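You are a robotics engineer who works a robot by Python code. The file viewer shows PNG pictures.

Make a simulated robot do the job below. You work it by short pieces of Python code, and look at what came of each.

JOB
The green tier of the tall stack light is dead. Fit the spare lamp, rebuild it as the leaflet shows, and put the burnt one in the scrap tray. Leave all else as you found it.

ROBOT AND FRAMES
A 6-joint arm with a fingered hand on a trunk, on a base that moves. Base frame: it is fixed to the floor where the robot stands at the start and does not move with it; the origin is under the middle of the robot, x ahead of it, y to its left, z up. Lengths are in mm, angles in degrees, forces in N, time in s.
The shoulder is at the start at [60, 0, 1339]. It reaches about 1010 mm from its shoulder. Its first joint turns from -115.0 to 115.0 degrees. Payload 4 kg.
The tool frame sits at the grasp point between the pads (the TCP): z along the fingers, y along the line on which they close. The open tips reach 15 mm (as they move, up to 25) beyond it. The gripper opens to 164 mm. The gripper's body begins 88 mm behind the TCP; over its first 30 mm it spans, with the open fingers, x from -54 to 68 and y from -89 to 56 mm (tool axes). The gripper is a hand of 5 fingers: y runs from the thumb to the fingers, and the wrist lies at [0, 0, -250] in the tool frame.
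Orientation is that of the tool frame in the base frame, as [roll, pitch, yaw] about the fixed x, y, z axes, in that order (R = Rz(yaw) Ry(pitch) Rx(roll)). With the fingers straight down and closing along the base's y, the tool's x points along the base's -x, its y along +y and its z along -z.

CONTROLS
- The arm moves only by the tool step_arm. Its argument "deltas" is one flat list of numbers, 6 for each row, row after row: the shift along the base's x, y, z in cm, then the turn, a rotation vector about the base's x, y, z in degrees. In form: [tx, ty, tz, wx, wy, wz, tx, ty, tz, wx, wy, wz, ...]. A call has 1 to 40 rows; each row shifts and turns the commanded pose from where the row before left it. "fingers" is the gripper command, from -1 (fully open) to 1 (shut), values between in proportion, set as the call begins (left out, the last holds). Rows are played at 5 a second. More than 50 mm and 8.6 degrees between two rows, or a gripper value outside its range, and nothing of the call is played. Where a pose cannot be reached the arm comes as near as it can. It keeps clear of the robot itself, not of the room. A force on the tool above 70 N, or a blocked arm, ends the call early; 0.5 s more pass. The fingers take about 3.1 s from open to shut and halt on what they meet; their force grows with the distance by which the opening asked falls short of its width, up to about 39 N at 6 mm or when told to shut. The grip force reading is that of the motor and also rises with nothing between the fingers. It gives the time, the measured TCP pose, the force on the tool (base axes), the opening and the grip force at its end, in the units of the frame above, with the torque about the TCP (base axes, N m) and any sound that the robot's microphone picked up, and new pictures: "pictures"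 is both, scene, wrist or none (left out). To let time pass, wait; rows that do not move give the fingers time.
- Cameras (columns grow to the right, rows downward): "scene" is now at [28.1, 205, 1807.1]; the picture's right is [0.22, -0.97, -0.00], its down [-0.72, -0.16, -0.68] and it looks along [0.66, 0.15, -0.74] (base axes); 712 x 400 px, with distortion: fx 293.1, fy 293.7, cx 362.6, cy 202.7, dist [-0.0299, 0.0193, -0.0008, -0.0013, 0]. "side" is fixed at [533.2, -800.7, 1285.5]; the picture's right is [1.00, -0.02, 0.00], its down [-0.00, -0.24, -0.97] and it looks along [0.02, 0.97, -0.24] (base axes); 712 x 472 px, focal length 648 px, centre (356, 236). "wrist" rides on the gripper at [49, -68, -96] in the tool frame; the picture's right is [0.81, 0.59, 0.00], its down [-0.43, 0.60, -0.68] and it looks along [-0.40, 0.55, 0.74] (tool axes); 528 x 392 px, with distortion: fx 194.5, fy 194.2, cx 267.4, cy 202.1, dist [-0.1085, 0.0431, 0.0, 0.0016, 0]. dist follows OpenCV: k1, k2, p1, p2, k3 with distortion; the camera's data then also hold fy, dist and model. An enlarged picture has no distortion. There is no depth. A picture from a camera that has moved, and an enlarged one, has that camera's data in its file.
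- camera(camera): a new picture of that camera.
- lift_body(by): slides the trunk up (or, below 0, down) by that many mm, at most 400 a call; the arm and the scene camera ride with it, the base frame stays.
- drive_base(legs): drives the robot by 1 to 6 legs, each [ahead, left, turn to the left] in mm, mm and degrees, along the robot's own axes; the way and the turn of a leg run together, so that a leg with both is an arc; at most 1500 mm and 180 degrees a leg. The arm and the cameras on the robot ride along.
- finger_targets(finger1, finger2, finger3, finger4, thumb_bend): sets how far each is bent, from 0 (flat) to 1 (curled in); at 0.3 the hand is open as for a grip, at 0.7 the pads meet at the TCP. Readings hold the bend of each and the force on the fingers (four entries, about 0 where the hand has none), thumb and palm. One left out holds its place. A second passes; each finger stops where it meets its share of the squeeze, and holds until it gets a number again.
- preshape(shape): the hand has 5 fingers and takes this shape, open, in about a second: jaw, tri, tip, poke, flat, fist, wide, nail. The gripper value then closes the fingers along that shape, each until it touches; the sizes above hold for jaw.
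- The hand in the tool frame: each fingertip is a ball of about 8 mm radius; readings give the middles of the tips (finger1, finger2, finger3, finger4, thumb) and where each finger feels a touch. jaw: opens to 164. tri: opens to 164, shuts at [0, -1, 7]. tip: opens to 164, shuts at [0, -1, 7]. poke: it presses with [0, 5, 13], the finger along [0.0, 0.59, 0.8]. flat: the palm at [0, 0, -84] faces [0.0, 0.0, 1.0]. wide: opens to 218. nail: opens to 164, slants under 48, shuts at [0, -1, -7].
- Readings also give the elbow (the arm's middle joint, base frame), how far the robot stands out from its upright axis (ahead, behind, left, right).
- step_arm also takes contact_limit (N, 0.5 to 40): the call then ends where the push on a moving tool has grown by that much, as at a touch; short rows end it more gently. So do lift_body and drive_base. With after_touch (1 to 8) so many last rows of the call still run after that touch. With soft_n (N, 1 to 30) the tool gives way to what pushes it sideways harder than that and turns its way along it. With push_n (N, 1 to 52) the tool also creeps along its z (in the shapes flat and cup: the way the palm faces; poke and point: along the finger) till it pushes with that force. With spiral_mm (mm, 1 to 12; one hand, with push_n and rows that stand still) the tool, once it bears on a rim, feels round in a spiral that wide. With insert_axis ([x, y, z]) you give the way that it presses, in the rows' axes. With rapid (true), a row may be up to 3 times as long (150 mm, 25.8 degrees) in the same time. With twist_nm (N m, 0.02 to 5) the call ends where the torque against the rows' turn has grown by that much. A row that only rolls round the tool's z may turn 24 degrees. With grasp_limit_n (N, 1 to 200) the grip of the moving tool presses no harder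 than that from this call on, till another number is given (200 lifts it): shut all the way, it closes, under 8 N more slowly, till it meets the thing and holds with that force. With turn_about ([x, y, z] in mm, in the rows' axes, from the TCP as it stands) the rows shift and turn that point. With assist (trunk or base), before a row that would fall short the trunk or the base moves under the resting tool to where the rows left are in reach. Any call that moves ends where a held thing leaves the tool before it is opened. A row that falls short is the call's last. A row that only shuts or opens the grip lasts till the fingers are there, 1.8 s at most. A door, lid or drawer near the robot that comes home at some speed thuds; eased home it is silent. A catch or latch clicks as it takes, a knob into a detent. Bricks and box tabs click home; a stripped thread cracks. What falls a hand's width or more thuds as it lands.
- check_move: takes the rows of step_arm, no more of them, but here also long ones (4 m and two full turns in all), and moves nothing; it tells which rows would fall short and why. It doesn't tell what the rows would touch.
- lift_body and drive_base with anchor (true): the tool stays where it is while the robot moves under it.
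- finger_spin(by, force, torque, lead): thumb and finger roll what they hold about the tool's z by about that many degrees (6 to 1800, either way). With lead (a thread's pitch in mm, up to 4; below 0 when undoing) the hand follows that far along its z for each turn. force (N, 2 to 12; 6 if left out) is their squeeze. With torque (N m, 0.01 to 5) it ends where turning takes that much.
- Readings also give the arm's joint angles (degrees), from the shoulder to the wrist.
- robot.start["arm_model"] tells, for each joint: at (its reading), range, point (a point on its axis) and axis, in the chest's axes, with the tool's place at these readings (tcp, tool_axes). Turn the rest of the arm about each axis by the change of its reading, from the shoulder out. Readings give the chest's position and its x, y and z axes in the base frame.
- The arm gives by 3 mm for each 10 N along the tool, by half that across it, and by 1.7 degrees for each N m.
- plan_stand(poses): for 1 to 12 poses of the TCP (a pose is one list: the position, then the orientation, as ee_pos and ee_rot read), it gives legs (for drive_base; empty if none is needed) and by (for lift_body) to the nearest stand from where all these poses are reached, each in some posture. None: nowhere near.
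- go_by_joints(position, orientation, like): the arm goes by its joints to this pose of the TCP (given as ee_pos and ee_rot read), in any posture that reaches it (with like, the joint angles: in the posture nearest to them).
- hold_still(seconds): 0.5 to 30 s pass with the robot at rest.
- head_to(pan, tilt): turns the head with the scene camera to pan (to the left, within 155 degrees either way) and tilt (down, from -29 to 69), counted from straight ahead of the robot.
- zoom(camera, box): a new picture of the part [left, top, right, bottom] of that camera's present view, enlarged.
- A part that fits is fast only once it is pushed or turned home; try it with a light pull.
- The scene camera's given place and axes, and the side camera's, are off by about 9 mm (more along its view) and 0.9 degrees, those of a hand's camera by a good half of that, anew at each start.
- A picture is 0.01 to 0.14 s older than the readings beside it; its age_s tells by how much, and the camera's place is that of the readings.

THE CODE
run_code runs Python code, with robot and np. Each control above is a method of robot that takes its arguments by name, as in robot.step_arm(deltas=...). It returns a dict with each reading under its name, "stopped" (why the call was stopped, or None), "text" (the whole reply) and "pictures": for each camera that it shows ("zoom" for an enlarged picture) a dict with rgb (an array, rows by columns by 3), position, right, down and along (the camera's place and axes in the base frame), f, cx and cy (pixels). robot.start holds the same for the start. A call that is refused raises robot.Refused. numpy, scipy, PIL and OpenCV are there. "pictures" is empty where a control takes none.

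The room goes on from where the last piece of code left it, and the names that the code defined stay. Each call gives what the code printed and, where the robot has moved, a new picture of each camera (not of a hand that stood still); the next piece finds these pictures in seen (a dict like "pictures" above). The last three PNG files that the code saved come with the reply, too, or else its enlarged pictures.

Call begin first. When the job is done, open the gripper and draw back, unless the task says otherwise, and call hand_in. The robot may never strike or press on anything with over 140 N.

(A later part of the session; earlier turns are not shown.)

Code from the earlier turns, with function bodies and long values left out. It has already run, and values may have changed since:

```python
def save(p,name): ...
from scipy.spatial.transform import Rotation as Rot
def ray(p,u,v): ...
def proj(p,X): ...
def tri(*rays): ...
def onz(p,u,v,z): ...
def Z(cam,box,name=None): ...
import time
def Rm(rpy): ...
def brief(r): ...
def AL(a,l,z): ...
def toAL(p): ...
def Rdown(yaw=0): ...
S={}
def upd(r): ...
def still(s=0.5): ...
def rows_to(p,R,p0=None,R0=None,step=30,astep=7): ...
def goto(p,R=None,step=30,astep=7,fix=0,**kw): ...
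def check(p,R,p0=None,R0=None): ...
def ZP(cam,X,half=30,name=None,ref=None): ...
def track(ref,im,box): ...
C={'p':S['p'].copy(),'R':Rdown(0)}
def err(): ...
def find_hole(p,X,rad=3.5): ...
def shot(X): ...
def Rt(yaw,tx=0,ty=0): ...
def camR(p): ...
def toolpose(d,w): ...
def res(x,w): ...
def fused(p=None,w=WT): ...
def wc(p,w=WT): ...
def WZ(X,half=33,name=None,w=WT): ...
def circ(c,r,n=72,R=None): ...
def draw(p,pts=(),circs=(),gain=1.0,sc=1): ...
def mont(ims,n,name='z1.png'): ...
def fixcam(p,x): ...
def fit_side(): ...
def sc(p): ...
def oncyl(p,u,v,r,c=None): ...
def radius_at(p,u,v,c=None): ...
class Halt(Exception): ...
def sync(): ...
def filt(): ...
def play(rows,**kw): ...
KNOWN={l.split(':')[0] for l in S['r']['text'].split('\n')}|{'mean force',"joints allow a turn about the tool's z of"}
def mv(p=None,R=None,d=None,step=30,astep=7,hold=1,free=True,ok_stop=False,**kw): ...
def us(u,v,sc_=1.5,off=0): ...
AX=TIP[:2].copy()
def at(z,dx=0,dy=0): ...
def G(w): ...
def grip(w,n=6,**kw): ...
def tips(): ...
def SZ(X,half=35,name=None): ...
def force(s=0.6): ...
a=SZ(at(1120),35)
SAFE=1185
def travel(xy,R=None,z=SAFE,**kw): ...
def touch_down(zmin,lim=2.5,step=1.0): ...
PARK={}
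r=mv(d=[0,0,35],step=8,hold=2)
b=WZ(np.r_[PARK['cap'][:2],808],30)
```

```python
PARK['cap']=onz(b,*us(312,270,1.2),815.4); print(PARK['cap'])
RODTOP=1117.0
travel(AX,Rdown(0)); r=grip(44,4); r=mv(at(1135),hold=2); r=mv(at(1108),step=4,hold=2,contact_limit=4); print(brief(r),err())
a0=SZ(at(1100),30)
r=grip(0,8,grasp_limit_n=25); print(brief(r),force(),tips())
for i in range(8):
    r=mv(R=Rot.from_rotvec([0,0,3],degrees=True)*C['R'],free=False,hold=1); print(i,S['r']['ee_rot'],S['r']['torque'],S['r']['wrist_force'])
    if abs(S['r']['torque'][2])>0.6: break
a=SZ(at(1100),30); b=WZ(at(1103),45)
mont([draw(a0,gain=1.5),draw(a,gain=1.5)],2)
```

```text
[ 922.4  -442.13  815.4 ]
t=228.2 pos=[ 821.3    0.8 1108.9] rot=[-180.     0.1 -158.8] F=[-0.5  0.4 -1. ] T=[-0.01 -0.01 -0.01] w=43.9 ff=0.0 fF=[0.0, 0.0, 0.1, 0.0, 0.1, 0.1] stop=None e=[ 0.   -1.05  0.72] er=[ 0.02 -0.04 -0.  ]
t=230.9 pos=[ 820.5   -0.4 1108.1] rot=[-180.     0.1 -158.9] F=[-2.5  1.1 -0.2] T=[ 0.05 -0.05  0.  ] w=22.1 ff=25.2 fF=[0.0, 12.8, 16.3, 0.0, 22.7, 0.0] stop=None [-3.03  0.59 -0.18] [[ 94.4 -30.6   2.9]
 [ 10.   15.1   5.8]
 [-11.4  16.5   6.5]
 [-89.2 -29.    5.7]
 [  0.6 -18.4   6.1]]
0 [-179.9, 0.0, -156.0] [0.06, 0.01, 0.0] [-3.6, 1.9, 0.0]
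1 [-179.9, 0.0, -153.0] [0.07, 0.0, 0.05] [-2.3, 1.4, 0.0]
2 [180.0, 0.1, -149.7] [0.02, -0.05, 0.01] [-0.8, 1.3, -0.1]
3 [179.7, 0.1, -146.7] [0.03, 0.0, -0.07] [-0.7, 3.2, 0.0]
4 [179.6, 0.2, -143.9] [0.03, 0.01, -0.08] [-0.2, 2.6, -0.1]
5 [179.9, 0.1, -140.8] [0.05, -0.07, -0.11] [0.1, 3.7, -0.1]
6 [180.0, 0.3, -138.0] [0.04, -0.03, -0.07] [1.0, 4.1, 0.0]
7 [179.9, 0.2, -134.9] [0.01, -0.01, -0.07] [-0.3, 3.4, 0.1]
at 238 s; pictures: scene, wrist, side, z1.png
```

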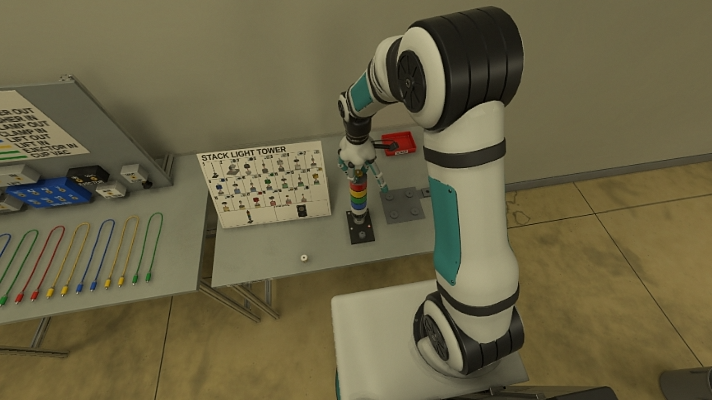

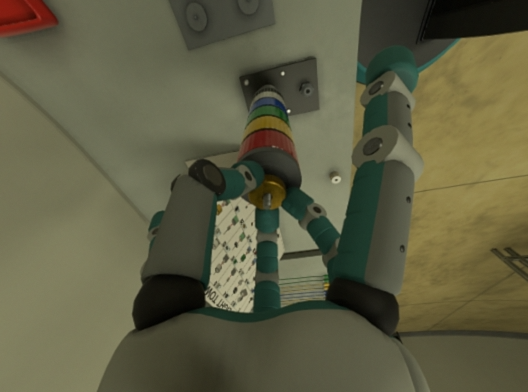

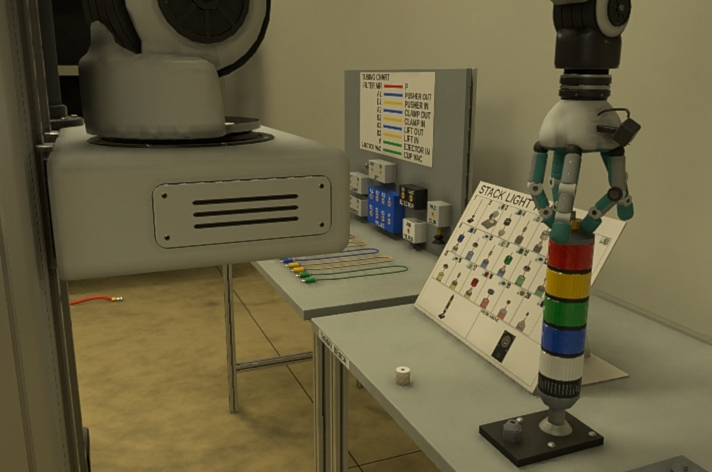

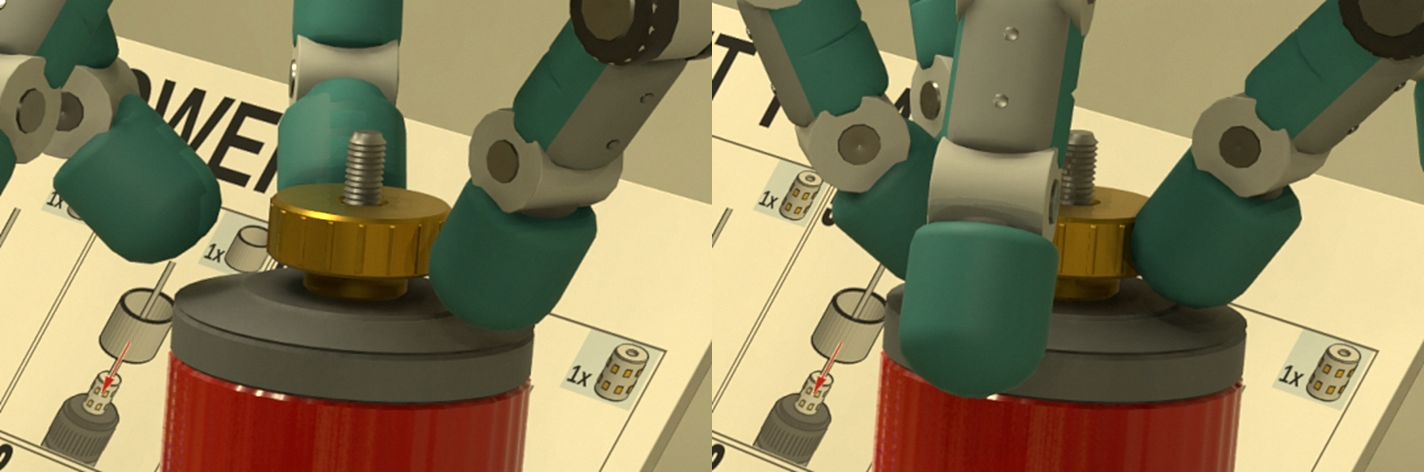

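```python
for i in range(8):
    r=mv(R=Rot.from_rotvec([0,0,7],degrees=True)*C['R'],free=False,hold=1); print(i,S['r']['ee_rot'],S['r']['torque'],S['r']['wrist_force'])
b1=WZ(at(1103),35)
r=grip(44,4); r=mv(R=Rdown(0)); 
a=SZ(at(1100),30); b2=WZ(at(1103),35)
print('nut shift px',track(a0['rgb'],a['rgb'],(268,180,345,235)), 'px/mm',a['f']/((at(1100)-a['position'])@a['along']))
mont([draw(a0,gain=1.5),draw(a,gain=1.5),draw(b,gain=1.5),draw(b1,gain=1.5)],2)
```

```text
0 [-180.0, 0.2, -128.0] [0.04, 0.0, -0.08] [-1.4, 3.1, -0.3]
1 [-179.9, 0.1, -120.8] [0.06, 0.0, -0.05] [-0.6, 3.1, 0.3]
2 [179.9, 0.1, -113.8] [0.08, 0.02, -0.04] [0.5, 2.9, -0.2]
3 [-180.0, 0.2, -106.9] [0.05, 0.0, -0.05] [-0.1, 4.3, -0.5]
4 [180.0, 0.0, -99.8] [0.02, 0.01, -0.05] [-1.1, 3.7, -0.3]
5 [-179.9, -0.1, -93.0] [-0.01, -0.04, -0.03] [-0.6, 1.8, -0.4]
6 [-180.0, -0.2, -85.6] [0.02, -0.03, -0.07] [-0.5, 3.8, -0.2]
7 [-180.0, -0.1, -78.9] [0.05, -0.04, -0.05] [-1.6, 2.8, 1.1]
nut shift px (array([ 0.31, -0.98], dtype=float32), 0.9152354598045349) px/mm 6.169047029961828
at 252 s; pictures: scene, wrist, side, z1.png
```

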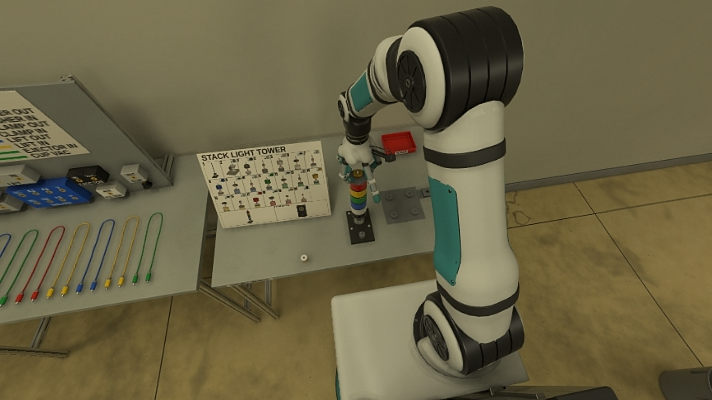

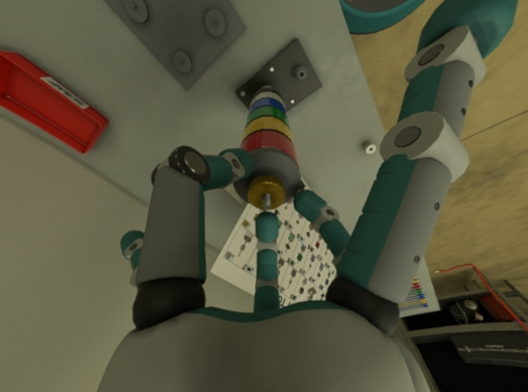

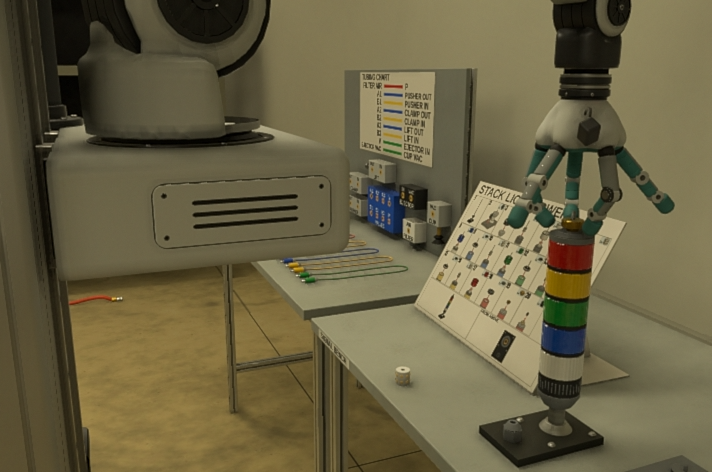

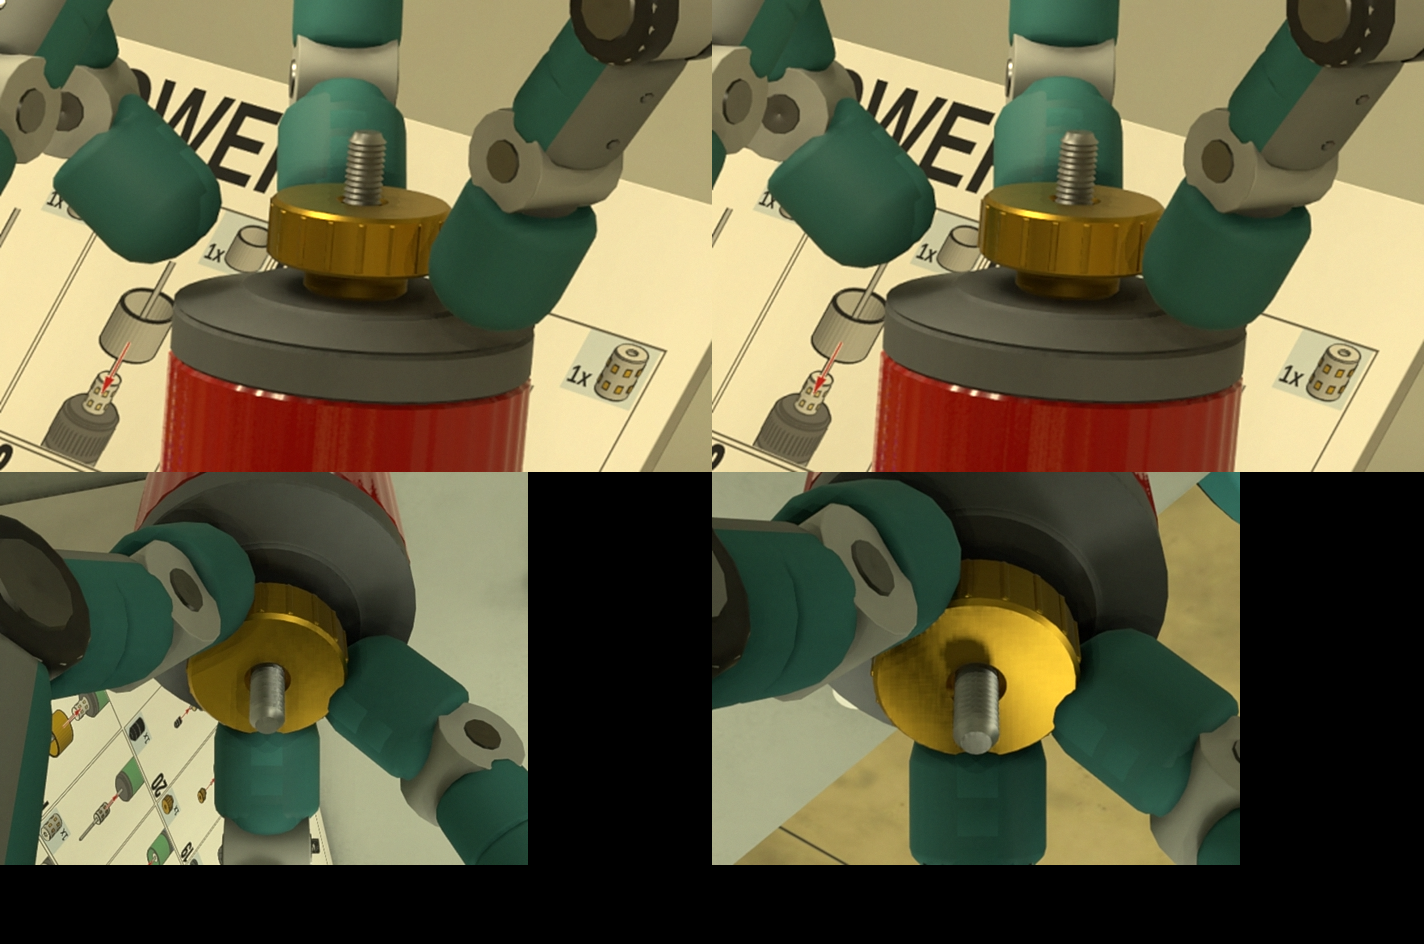

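```python
def extra(r): return [l for l in r['text'].split('\n') if l.split(':')[0] not in KNOWN]
r=upd(robot.finger_spin(by=-720,force=8,lead=-1.25)); print(brief(r)); print(extra(r)); print(err())
a=SZ(at(1100),30)
print('nut shift px',track(a0['rgb'],a['rgb'],(300,205,400,265)))
mont([draw(a0,gain=1.5),draw(a,gain=1.5)],2)
```

```text
t=312.1 pos=[ 821.1    1.3 1109.5] rot=[-179.9   -0.7 -158.7] F=[0.1 0.4 0.5] T=[0. 0. 0.] w=30.0 ff=0.0 fF=[0.1, 0.1, 0.0, 0.0, 0.0, 0.1] stop=None
['fingers rolled: -720.0', 'strokes: 5']
e=[ 0.06 -0.32  1.28] er=[-0.37  0.63  0.14]
nut shift px (array([  0.02, -12.99], dtype=float32), 0.9379024505615234)
at 312 s; pictures: scene, wrist, side, z1.png
```

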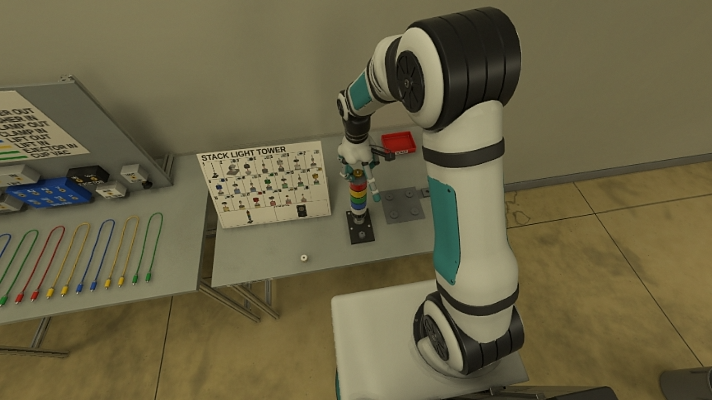

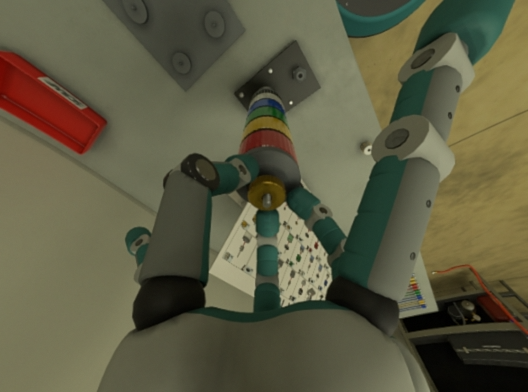

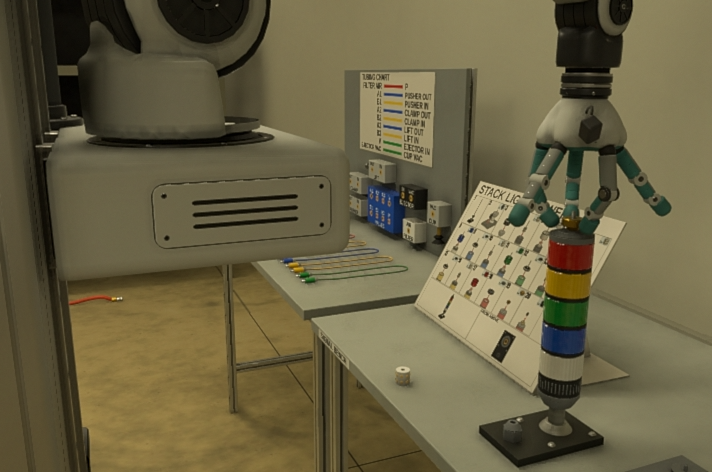

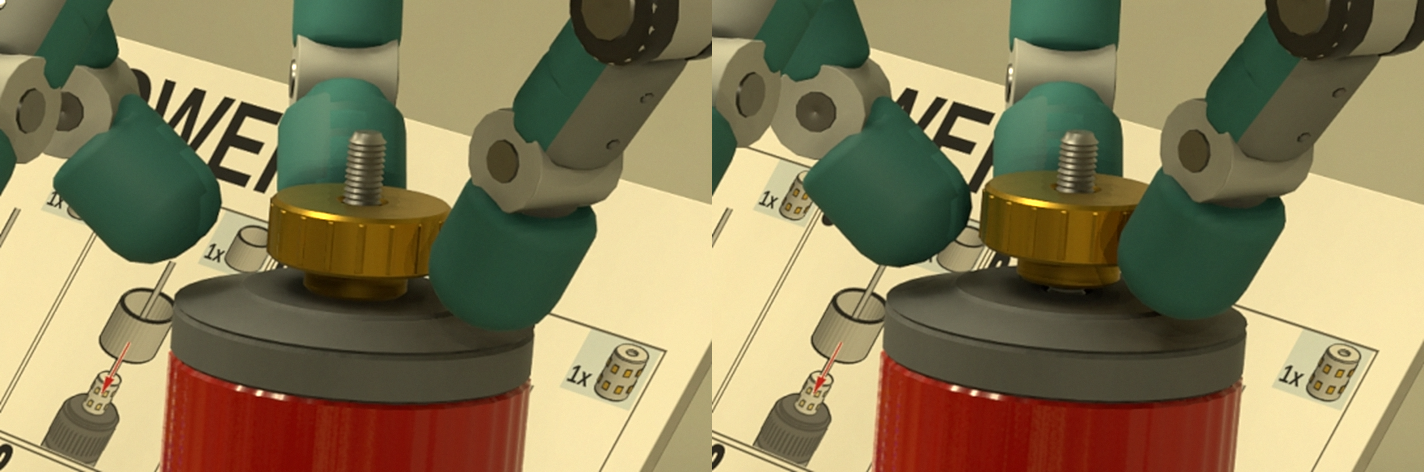

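```python
def nut_z():
    a=SZ(at(1108),34)
    return a
def recentre(z,yaw=0):
    sync(); mv(at(z+0.0),Rdown(yaw)); mv(at(z),Rdown(yaw)); return err()
t0=time.time()
print(recentre(1110.2))
r=upd(robot.finger_spin(by=-1800,force=8,lead=-1.0)); print(brief(r)); print(extra(r)); print(err(),time.time()-t0)
a=SZ(at(1100),30)
print('nut shift px',track(a0['rgb'],a['rgb'],(300,205,400,265)))
mont([draw(a,gain=1.5)],1)
```

```text
e=[0.   0.06 0.33] er=[ 0.11 -0.1   0.06]
t=386.0 pos=[ 821.8    2.2 1112.5] rot=[-179.9   -0.7  -88.1] F=[1.1 0.4 0.5] T=[ 0.02  0.01 -0.02] w=30.0 ff=0.1 fF=[0.1, 0.0, 0.0, 0.1, 0.0, 0.1] stop=None
['fingers rolled: -970.0', 'strokes: 6']
e=[0.5  0.06 2.13] er=[-0.76  0.33 70.66] 84.97823691368103
nut shift px (array([ 11.29, -28.18], dtype=float32), 0.8004210591316223)
at 386 s; pictures: scene, wrist, side, z1.png
```

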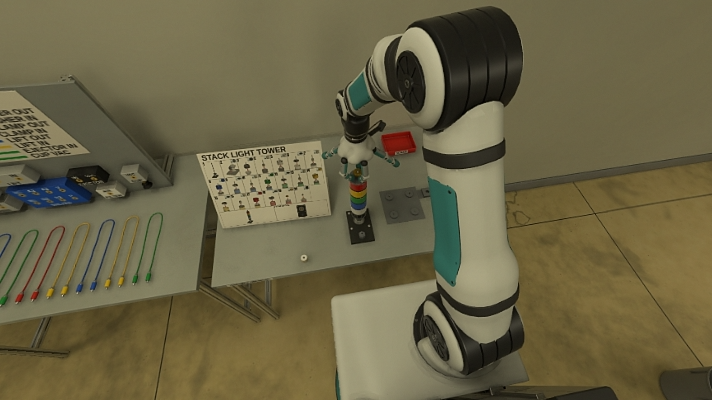

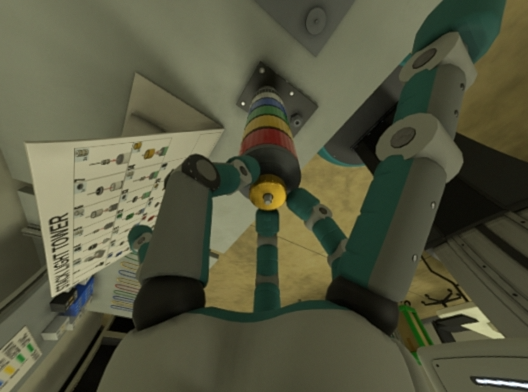

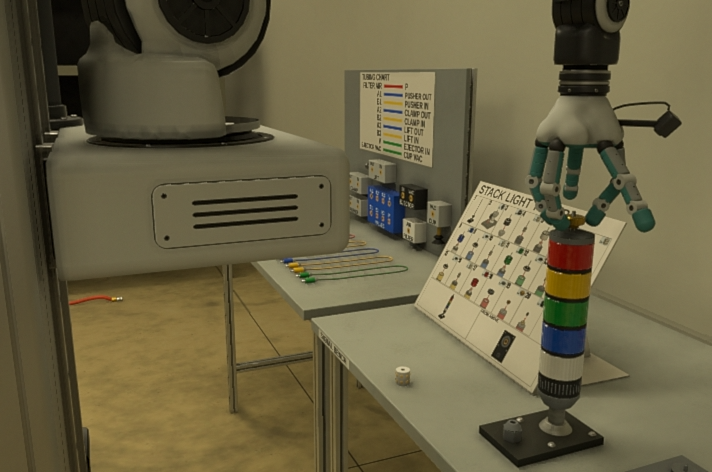

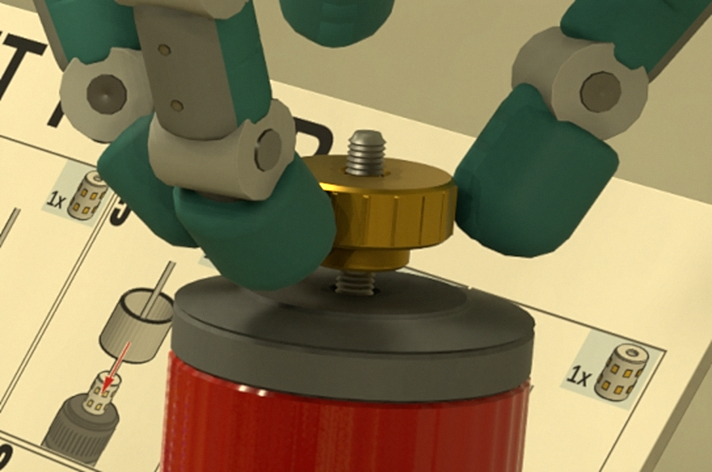

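```python
def yaw_now(): return (( (C['R']*Rdown(0).inv()).as_rotvec(degrees=True)[2]))
def roll(deg,per=22,hold=1,**kw):
    n=int(np.ceil(abs(deg)/per)); ax=-C['R'].apply([0,0,1.])
    rows=[[0,0,0]+list(ax*deg/n)]*n+[[0]*6]*hold
    r=play(rows,**kw)
    if r['stopped']: C['R']=S['R']; C['vr']=0.03
    else: C['R']=Rot.from_rotvec(ax*deg,degrees=True)*C['R']
    return r
print(recentre(1112.8,70)); 
r=grip(38,2); r=roll(-315); print(brief(r),r['joint angles'],err())
NUTZ=1112.8
def undo_stroke():
    global NUTZ
    mv(at(NUTZ),Rdown(-245))
    grip(0,4,grasp_limit_n=15); f0=force(0.5)
    mv(d=[0,0,0.7],free=False,hold=0)
    r=roll(330,twist_nm=0.5); t=r['torque']; assert not r['stopped'],r['stopped']
    mv(d=[0,0,2.2],free=False,hold=1); f=force(0.5)
    print('stroke z',round(NUTZ,1),'grip F',f0,'T',t,'pull F',f,'w',S['r']['gripper_width'],'z',S['p'][2])
    if f[2]>-2.0: return True
    mv(d=[0,0,-2.0],free=False,hold=0); NUTZ+=330/360
    grip(38,3); r=roll(-330); filt(); return False
t0=time.time()
for i in range(4):
    if undo_stroke(): print('FREE?'); break
print(time.time()-t0)
a=SZ(at(1108),30); mont([draw(a,[at(NUTZ-3)],gain=1.5)],1)
```

```text
e=[-0.6  -0.41 -0.2 ] er=[-0.    0.06 -0.13]
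t=391.7 pos=[ 820.7    3.6 1112.2] rot=[-180.     0.3  -43.9] F=[ 0.3 -0.1  0.1] T=[ 0.04 -0.01 -0.01] w=37.3 ff=0.0 fF=[0.0, 0.0, 0.1, 0.0, 0.1, 0.0] stop=None [-11.6, 27.5, 0.0, 109.7, 0.5, 42.6, 166.3] e=[-0.3   1.69 -0.5 ] er=[ 0.21  0.18 -0.03]
stroke z 1112.8 grip F [-0.73 -0.56 -0.63] T [0.0, -0.02, 0.01] pull F [ 0.27 -0.38 -0.44] w 24.0 z 1115.6
FREE?
14.300297737121582
at 400 s; pictures: scene, wrist, side, z1.png
```

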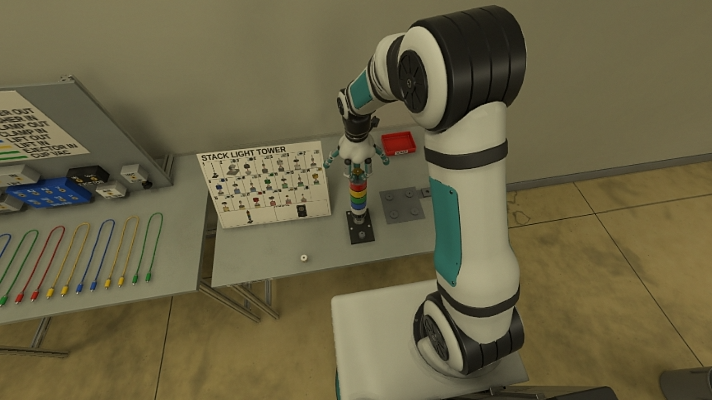

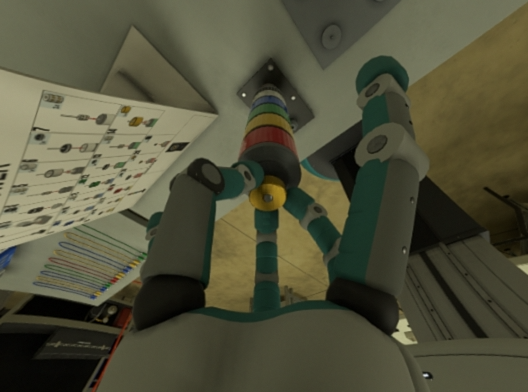

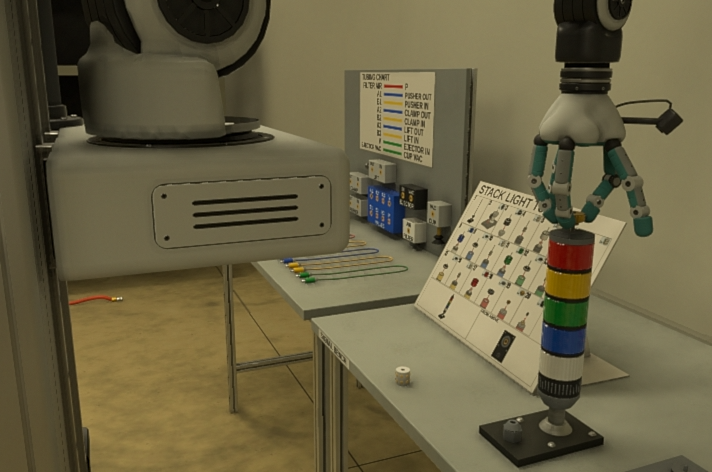

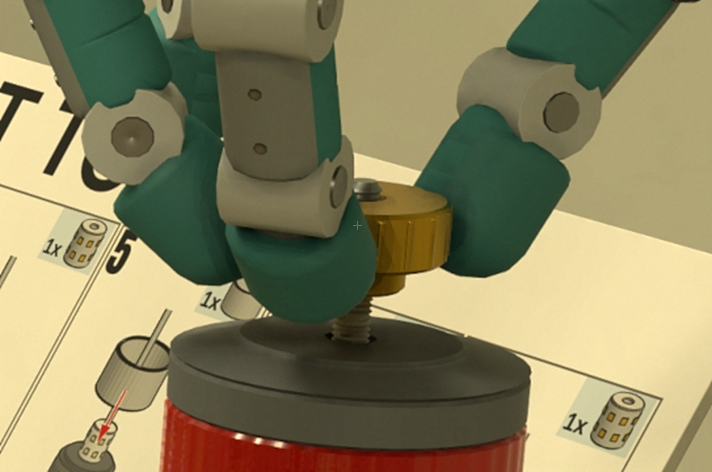

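```python
for i in range(10):
    r=mv(d=[0,0,2],free=False,hold=1); f=force(0.5); print(S['p'],f,S['r']['gripper_width'],S['r']['finger forces'])
    if f[2]<-4: break
a=SZ(at(1118),30); b=WZ(at(1125),40); mont([draw(a,gain=1.5),draw(b,gain=1.5,sc=1.2)],2)
```

```text
[ 821.4    2.8 1118.8] [-0.44 -0.69 -0.91] 24.8 [0.0, 8.5, 8.1, 0.0, 12.9, 0.0]
[ 820.7    3.3 1120.1] [ 0.52 -1.11 -0.61] 24.8 [0.0, 8.3, 7.5, 0.1, 12.1, 0.0]
[ 819.8    2.4 1121.9] [-0.19 -2.33 -1.32] 24.7 [0.1, 8.3, 7.3, 0.1, 11.7, 0.0]
[ 822.6    1.5 1123.2] [ 0.35 -0.06 -0.53] 24.7 [0.0, 7.8, 7.4, 0.0, 12.2, 0.0]
[ 822.2    3.2 1125.7] [-0.31  0.23 -0.54] 24.7 [0.0, 7.9, 7.4, 0.0, 12.2, 0.1]
[ 822.4    1.2 1127.5] [-0.15 -0.01 -0.56] 24.7 [0.1, 8.0, 7.4, 0.0, 12.2, 0.1]
[ 820.4    2.2 1129.5] [-0.38  0.03 -0.55] 24.7 [0.0, 7.9, 7.3, 0.1, 12.2, 0.1]
[ 821.3    2.4 1130.7] [-0.27 -0.12 -0.59] 24.7 [0.0, 7.3, 8.0, 0.1, 12.4, 0.1]
[ 820.9    1.8 1134. ] [ 0.01  0.37 -0.41] 24.7 [0.1, 7.8, 8.1, 0.0, 12.2, 0.0]
[ 821.3    3.1 1136. ] [-0.11  0.2  -0.45] 24.7 [0.0, 7.7, 8.2, 0.0, 12.2, 0.1]
at 410 s; pictures: scene, wrist, side, z1.png
```

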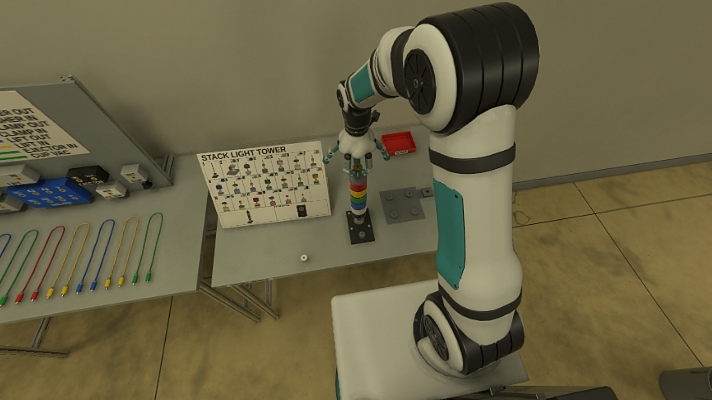

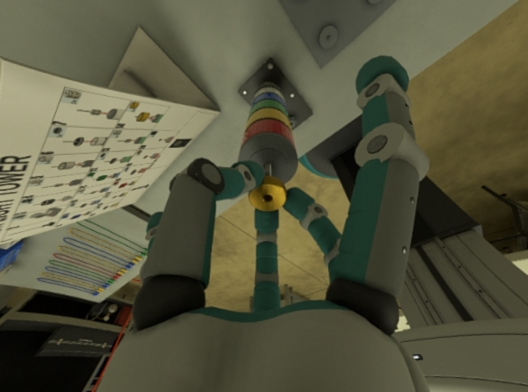

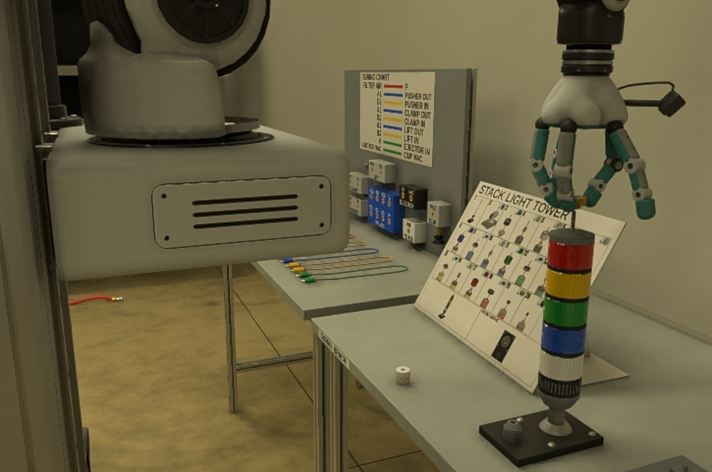

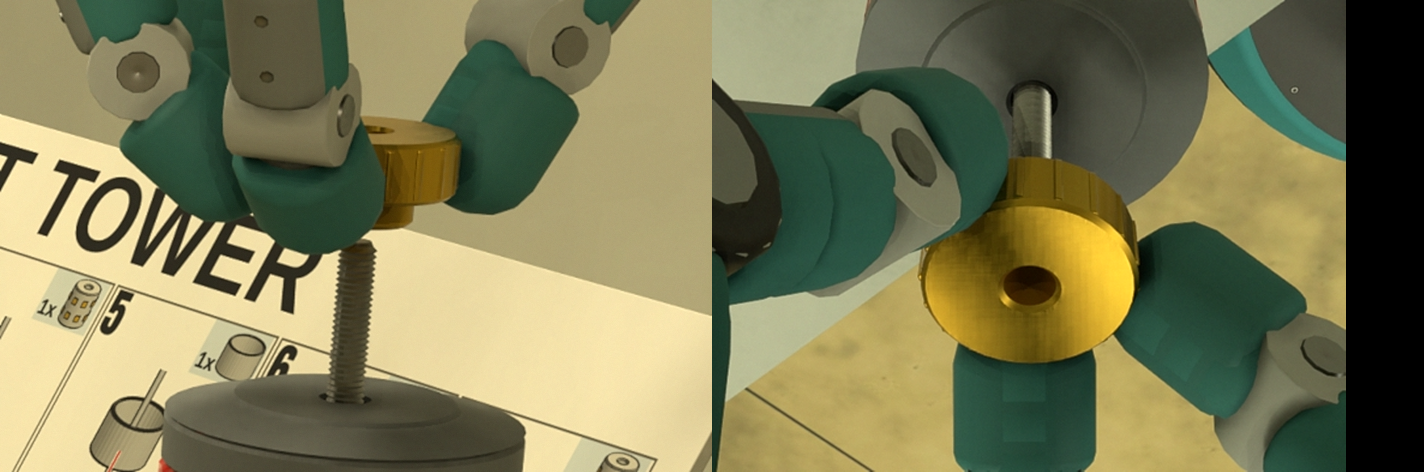

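```python
def touch_down(zmin,lim=2.5,step=1.0):
    xy=C['p'][:2].copy(); R=C['R']; v,vr=C['v'],C['vr']
    r=mv(np.r_[xy,zmin],step=step,hold=1,contact_limit=lim,ok_stop=True,free=False)
    if r['stopped']: C['p'][:2]=xy; C['R']=R; C['vr']=vr; C['v']=max(v,0.25)
    print('touch:',brief(r)[:230]); return r
PARK['nut']=AL(870,-690,0)
print(check(np.r_[PARK['nut'][:2],SAFE],Rdown(0)))
travel(PARK['nut'],Rdown(0),step=20); r=mv(np.r_[PARK['nut'][:2],830],hold=2); print(brief(r),err(),tips())
r=touch_down(812,2.0); print(force())
```

```text
every row is in reach
fingertips at the last pose, as now bent (base frame): [[989.0, -389.0, 1180.0], [1045.0, -319.0, 1179.0], [1066.0, -312.0, 1179.0], [1157.0, -325.0, 1181.0], [1068.0, -347.0, 1179.0]]
t=419.2 pos=[1060.9 -330.4  828.6] rot=[-179.7    0.4 -158.4] F=[0.2 0.3 0.2] T=[0.   0.01 0.02] w=24.7 ff=15.3 fF=[0.0, 7.1, 8.2, 0.0, 12.4, 0.1] stop=None e=[ 0.21 -1.4  -1.14] er=[-0.08 -0.3   0.23] [[ 88.6 -28.9   4.6]
 [ 11.6  15.7   6.3]
 [-11.7  14.8   5.4]
 [-90.8 -29.4   4.3]
 [ -0.3 -17.7   6.2]]
  >> ["stopped in row 17: the force on the tool changed by as much as was asked; the commanded pose now lies on the row's line, as far along as the tool got"]
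touch: t=423.1 pos=[1061.3 -330.   815.2] rot=[-179.7    0.4 -158.4] F=[-0.3 -0.2  0.5] T=[-0.01  0.03 -0.03] w=24.8 ff=15.0 fF=[0.0, 7.6, 8.8, 0.0, 13.3, 0.0] stop=stopped in row 17: the force on the tool changed by as much as was asked
[-0.28  0.05  0.79]
at 424 s; pictures: scene, wrist, side
```

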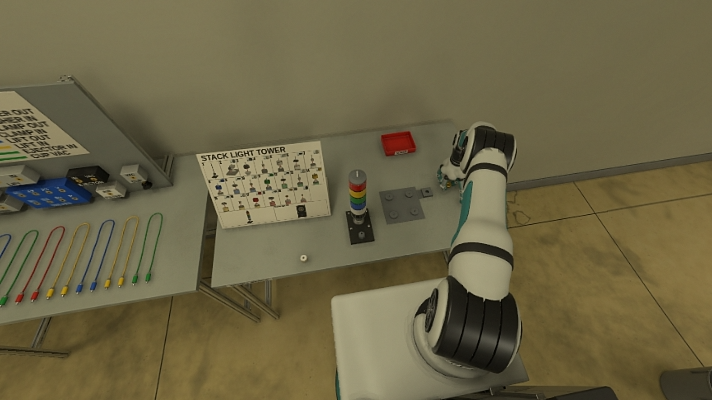

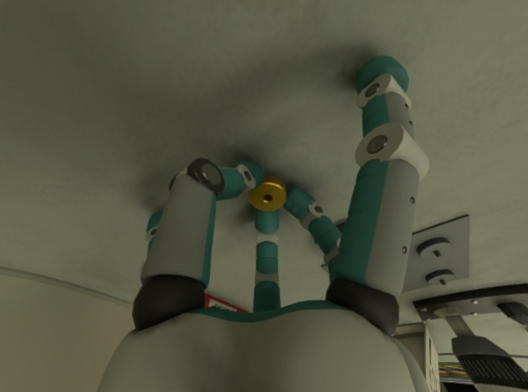

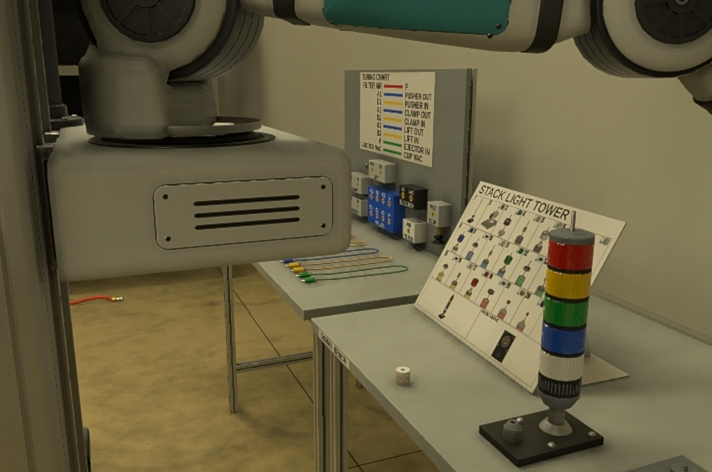

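```python
r=grip(48,5); r=mv(d=[0,0,45],step=8,hold=2)
b=WZ(np.r_[PARK['nut'][:2],808],30); nutpic=b
travel(AX,Rdown(0)); upd(robot.preshape(shape='jaw')); r=grip(76,8); print(tips())
r=mv(at(1130),hold=2); 
rodv=[WZ(at(1110),45)]
r=mv(at(1091),step=4,hold=2,contact_limit=4); print(brief(r),err())
a=SZ(at(1085),36); b2=WZ(at(1090),60)
mont([draw(b,[np.r_[PARK['nut'][:2],814]],gain=1.5,sc=1.2),draw(rodv[0],[at(RODTOP)],gain=1.5,sc=1.2),draw(a,gain=1.5),draw(b2,[at(RODTOP)],gain=1.5,sc=1.2)],2)
```

```text
[[ 44.3 -14.    6.6]
 [ 27.   36.8   7.2]
 [-27.   36.9   7.3]
 [-43.1 -14.1   6.7]
 [ -0.1 -45.5   6.6]]
t=442.8 pos=[ 821.2    2.1 1090.4] rot=[ 179.9    0.  -158.8] F=[ 0.3 -0.8 -1.1] T=[0.03 0.   0.  ] w=75.8 ff=0.0 fF=[0.0, 0.1, 0.0, 0.1, 0.0, 0.0] stop=None e=[-0.08 -0.01 -0.5 ] er=[ 0.05  0.02 -0.  ]
at 443 s; pictures: scene, wrist, side, z1.png
```

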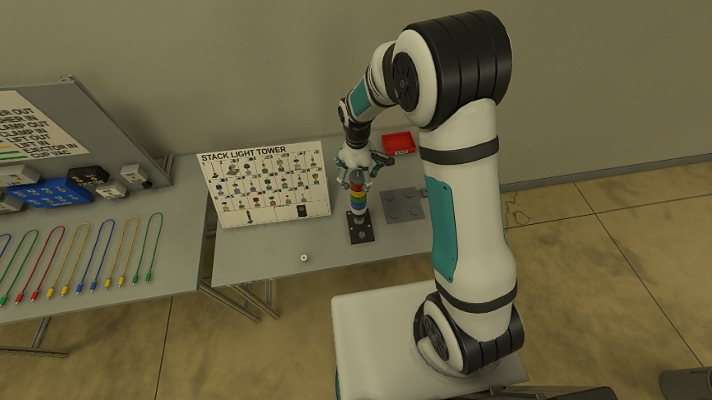

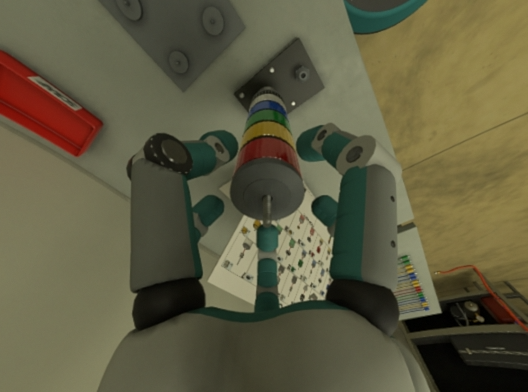

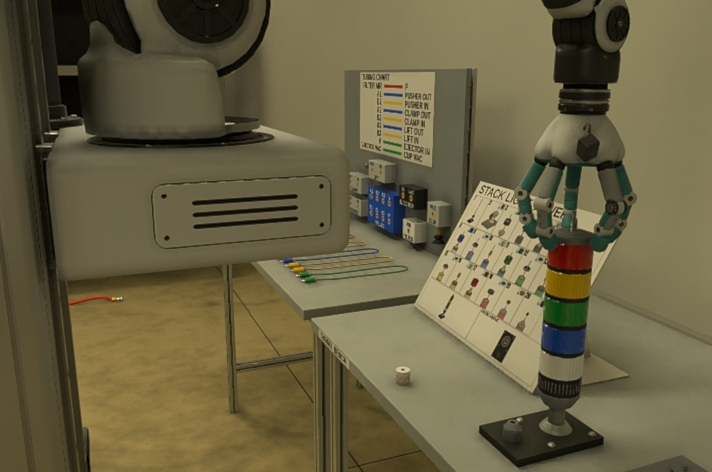

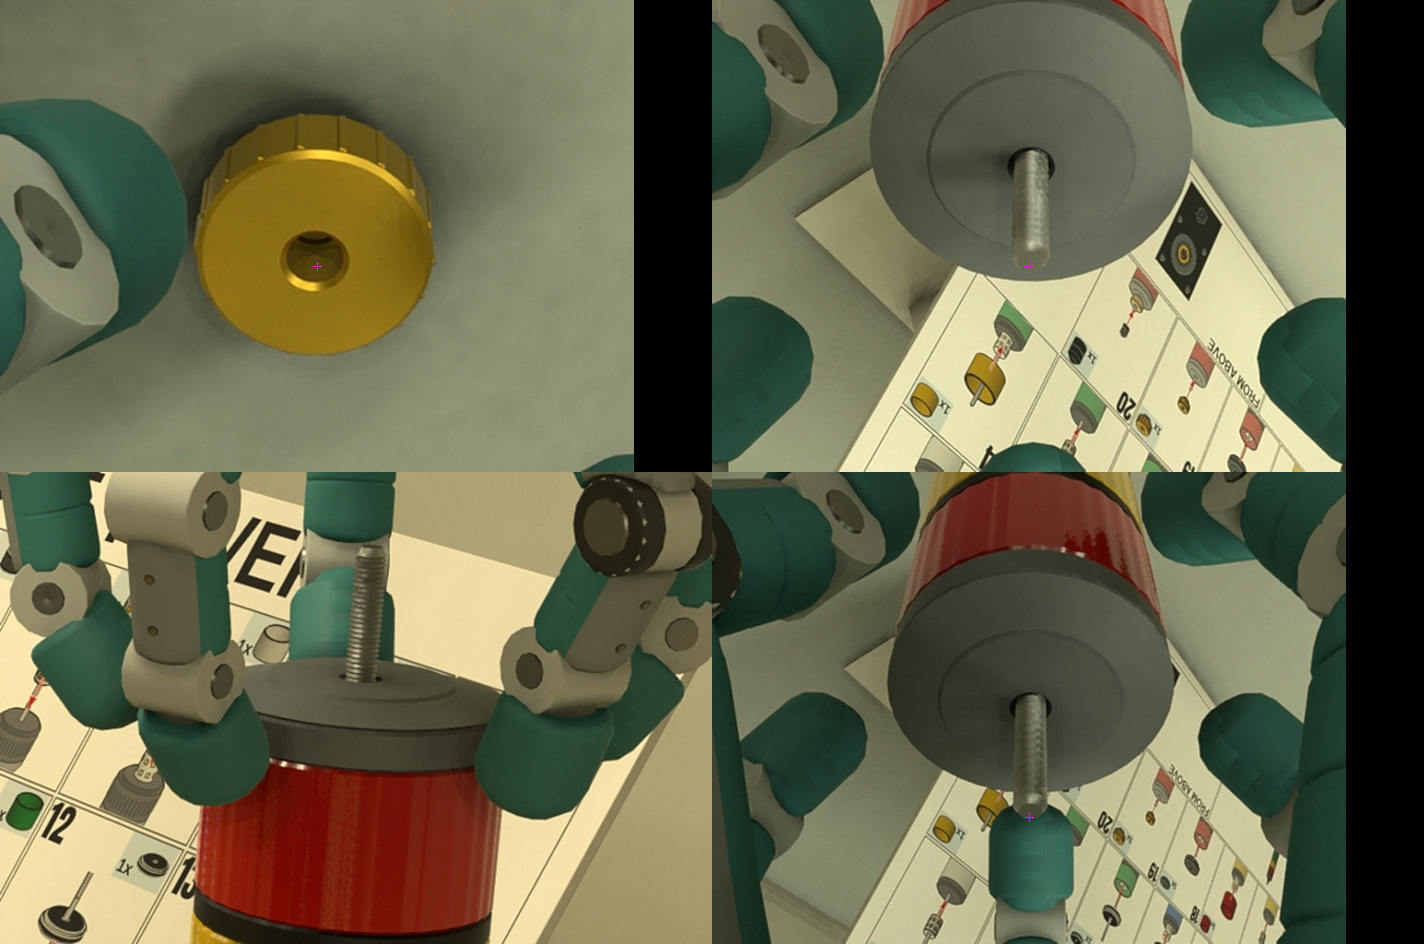

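```python
PARK['nut']=onz(nutpic,*us(315,260,1.2),814); print(PARK['nut'])
r=grip(0,10,grasp_limit_n=7); print(brief(r),force(),tips(),r.get('touch'))
r=mv(d=[0,0,8],step=1.5,free=False); print(brief(r),force())
a=SZ(at(1085),36); b2=WZ(at(1095),60)
mont([draw(a,gain=1.5),draw(b2,[at(RODTOP)],gain=1.5,sc=1.2)],2)
```

```text
[1060.67 -329.47  814.  ]
t=445.9 pos=[ 821.3    1.8 1090.6] rot=[ 179.9    0.  -158.8] F=[ 0.2 -0.2 -0.2] T=[ 0.02  0.03 -0.02] w=53.0 ff=7.1 fF=[6.1, 6.1, 5.6, 6.6, 5.6, 0.0] stop=None [-0.01  0.33 -0.25] [[ 31.5 -10.8   7.4]
 [ 19.9  27.3   5.8]
 [-19.5  26.    5.9]
 [-31.3 -10.2   6.6]
 [  0.2 -33.8   6.1]] [[26.8, -9.0, 5.9], [16.5, 23.1, 5.7], [-15.1, 21.7, 6.7], [-27.0, -8.8, 7.1], [-0.4, -28.5, 5.9]]
t=448.0 pos=[ 822.9    1.7 1097.7] rot=[ 179.9    0.  -158.8] F=[ 0.4  0.7 -0.6] T=[ 0.03 -0.01 -0.01] w=52.0 ff=6.3 fF=[6.6, 5.7, 5.9, 6.5, 5.6, 0.1] stop=None [-0.1   0.1   0.05]
at 449 s; pictures: scene, wrist, side, z1.png
```

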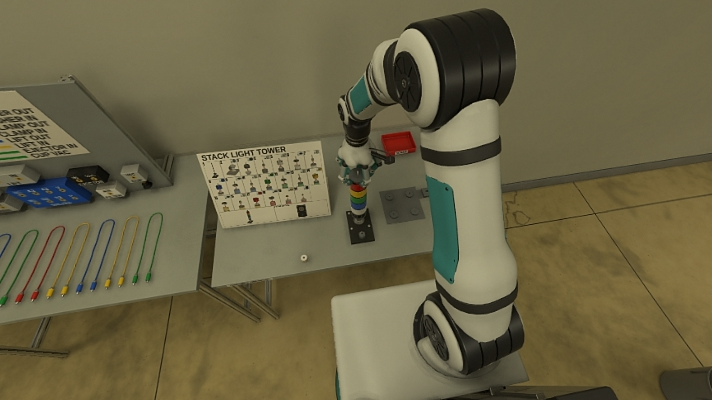

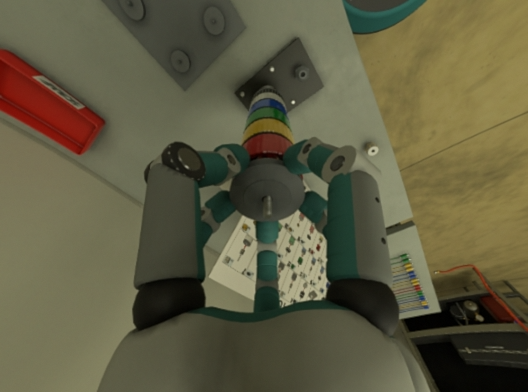

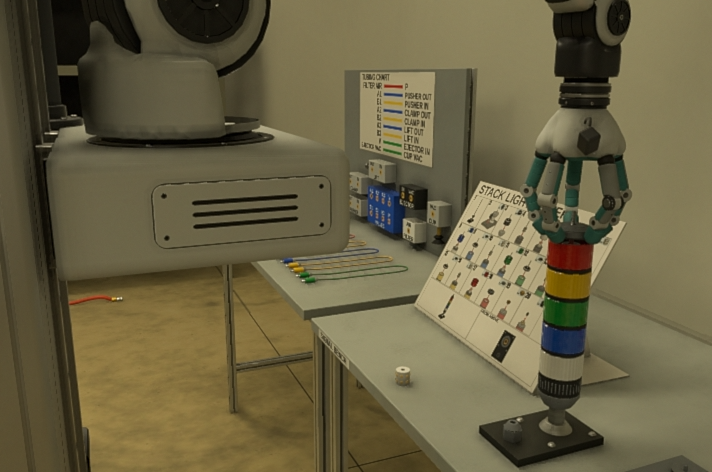

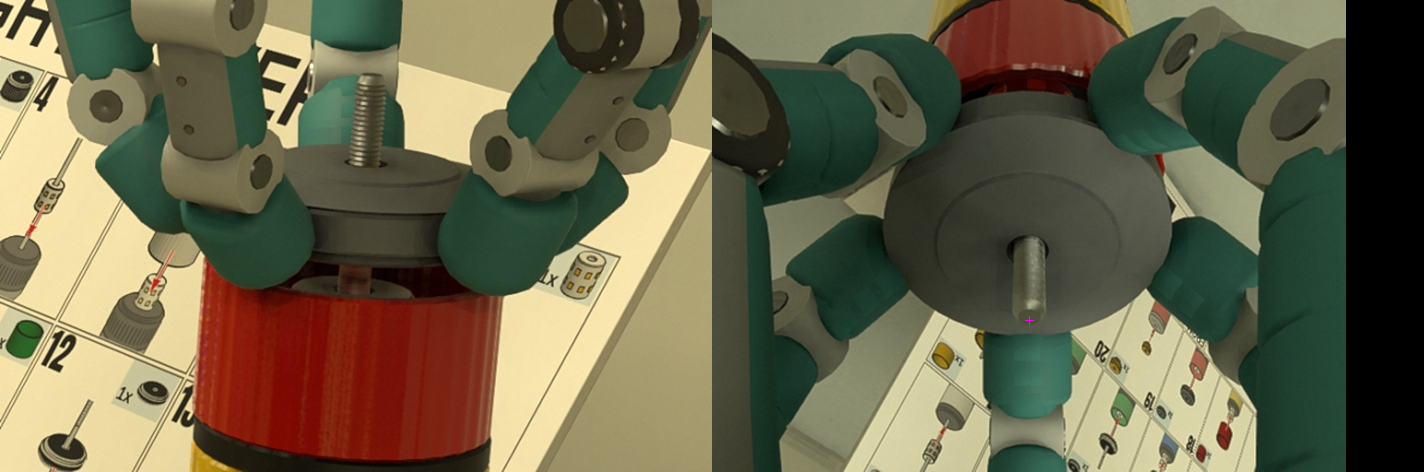

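```python
r=mv(d=[0,0,34],step=2.5,free=False); print(brief(r),force())
r=mv(d=[0,0,10],step=5,hold=2); print(err())
a=SZ(at(1112),45); b2=WZ(C['p'],50)
def tool2w(q,p=None):
    tp,R=(p['tp'],p['tR']) if p is not None else fused()
    return tp+R.apply(q)
mont([draw(a,[at(RODTOP)],gain=1.5),draw(b2,[tool2w([0,0,0],b2)],gain=1.5,sc=1.2)],2)
```

```text
t=451.7 pos=[ 820.6    2.5 1132.2] rot=[ 179.9    0.  -158.8] F=[ 0.3 -0.1 -0.7] T=[0.   0.   0.01] w=52.0 ff=6.5 fF=[6.2, 6.1, 6.0, 6.8, 6.1, 0.1] stop=None [ 0.14  0.35 -0.09]
e=[ 0.35  1.25 -2.68] er=[ 0.04  0.02 -0.  ]
at 453 s; pictures: scene, wrist, side, z1.png
```

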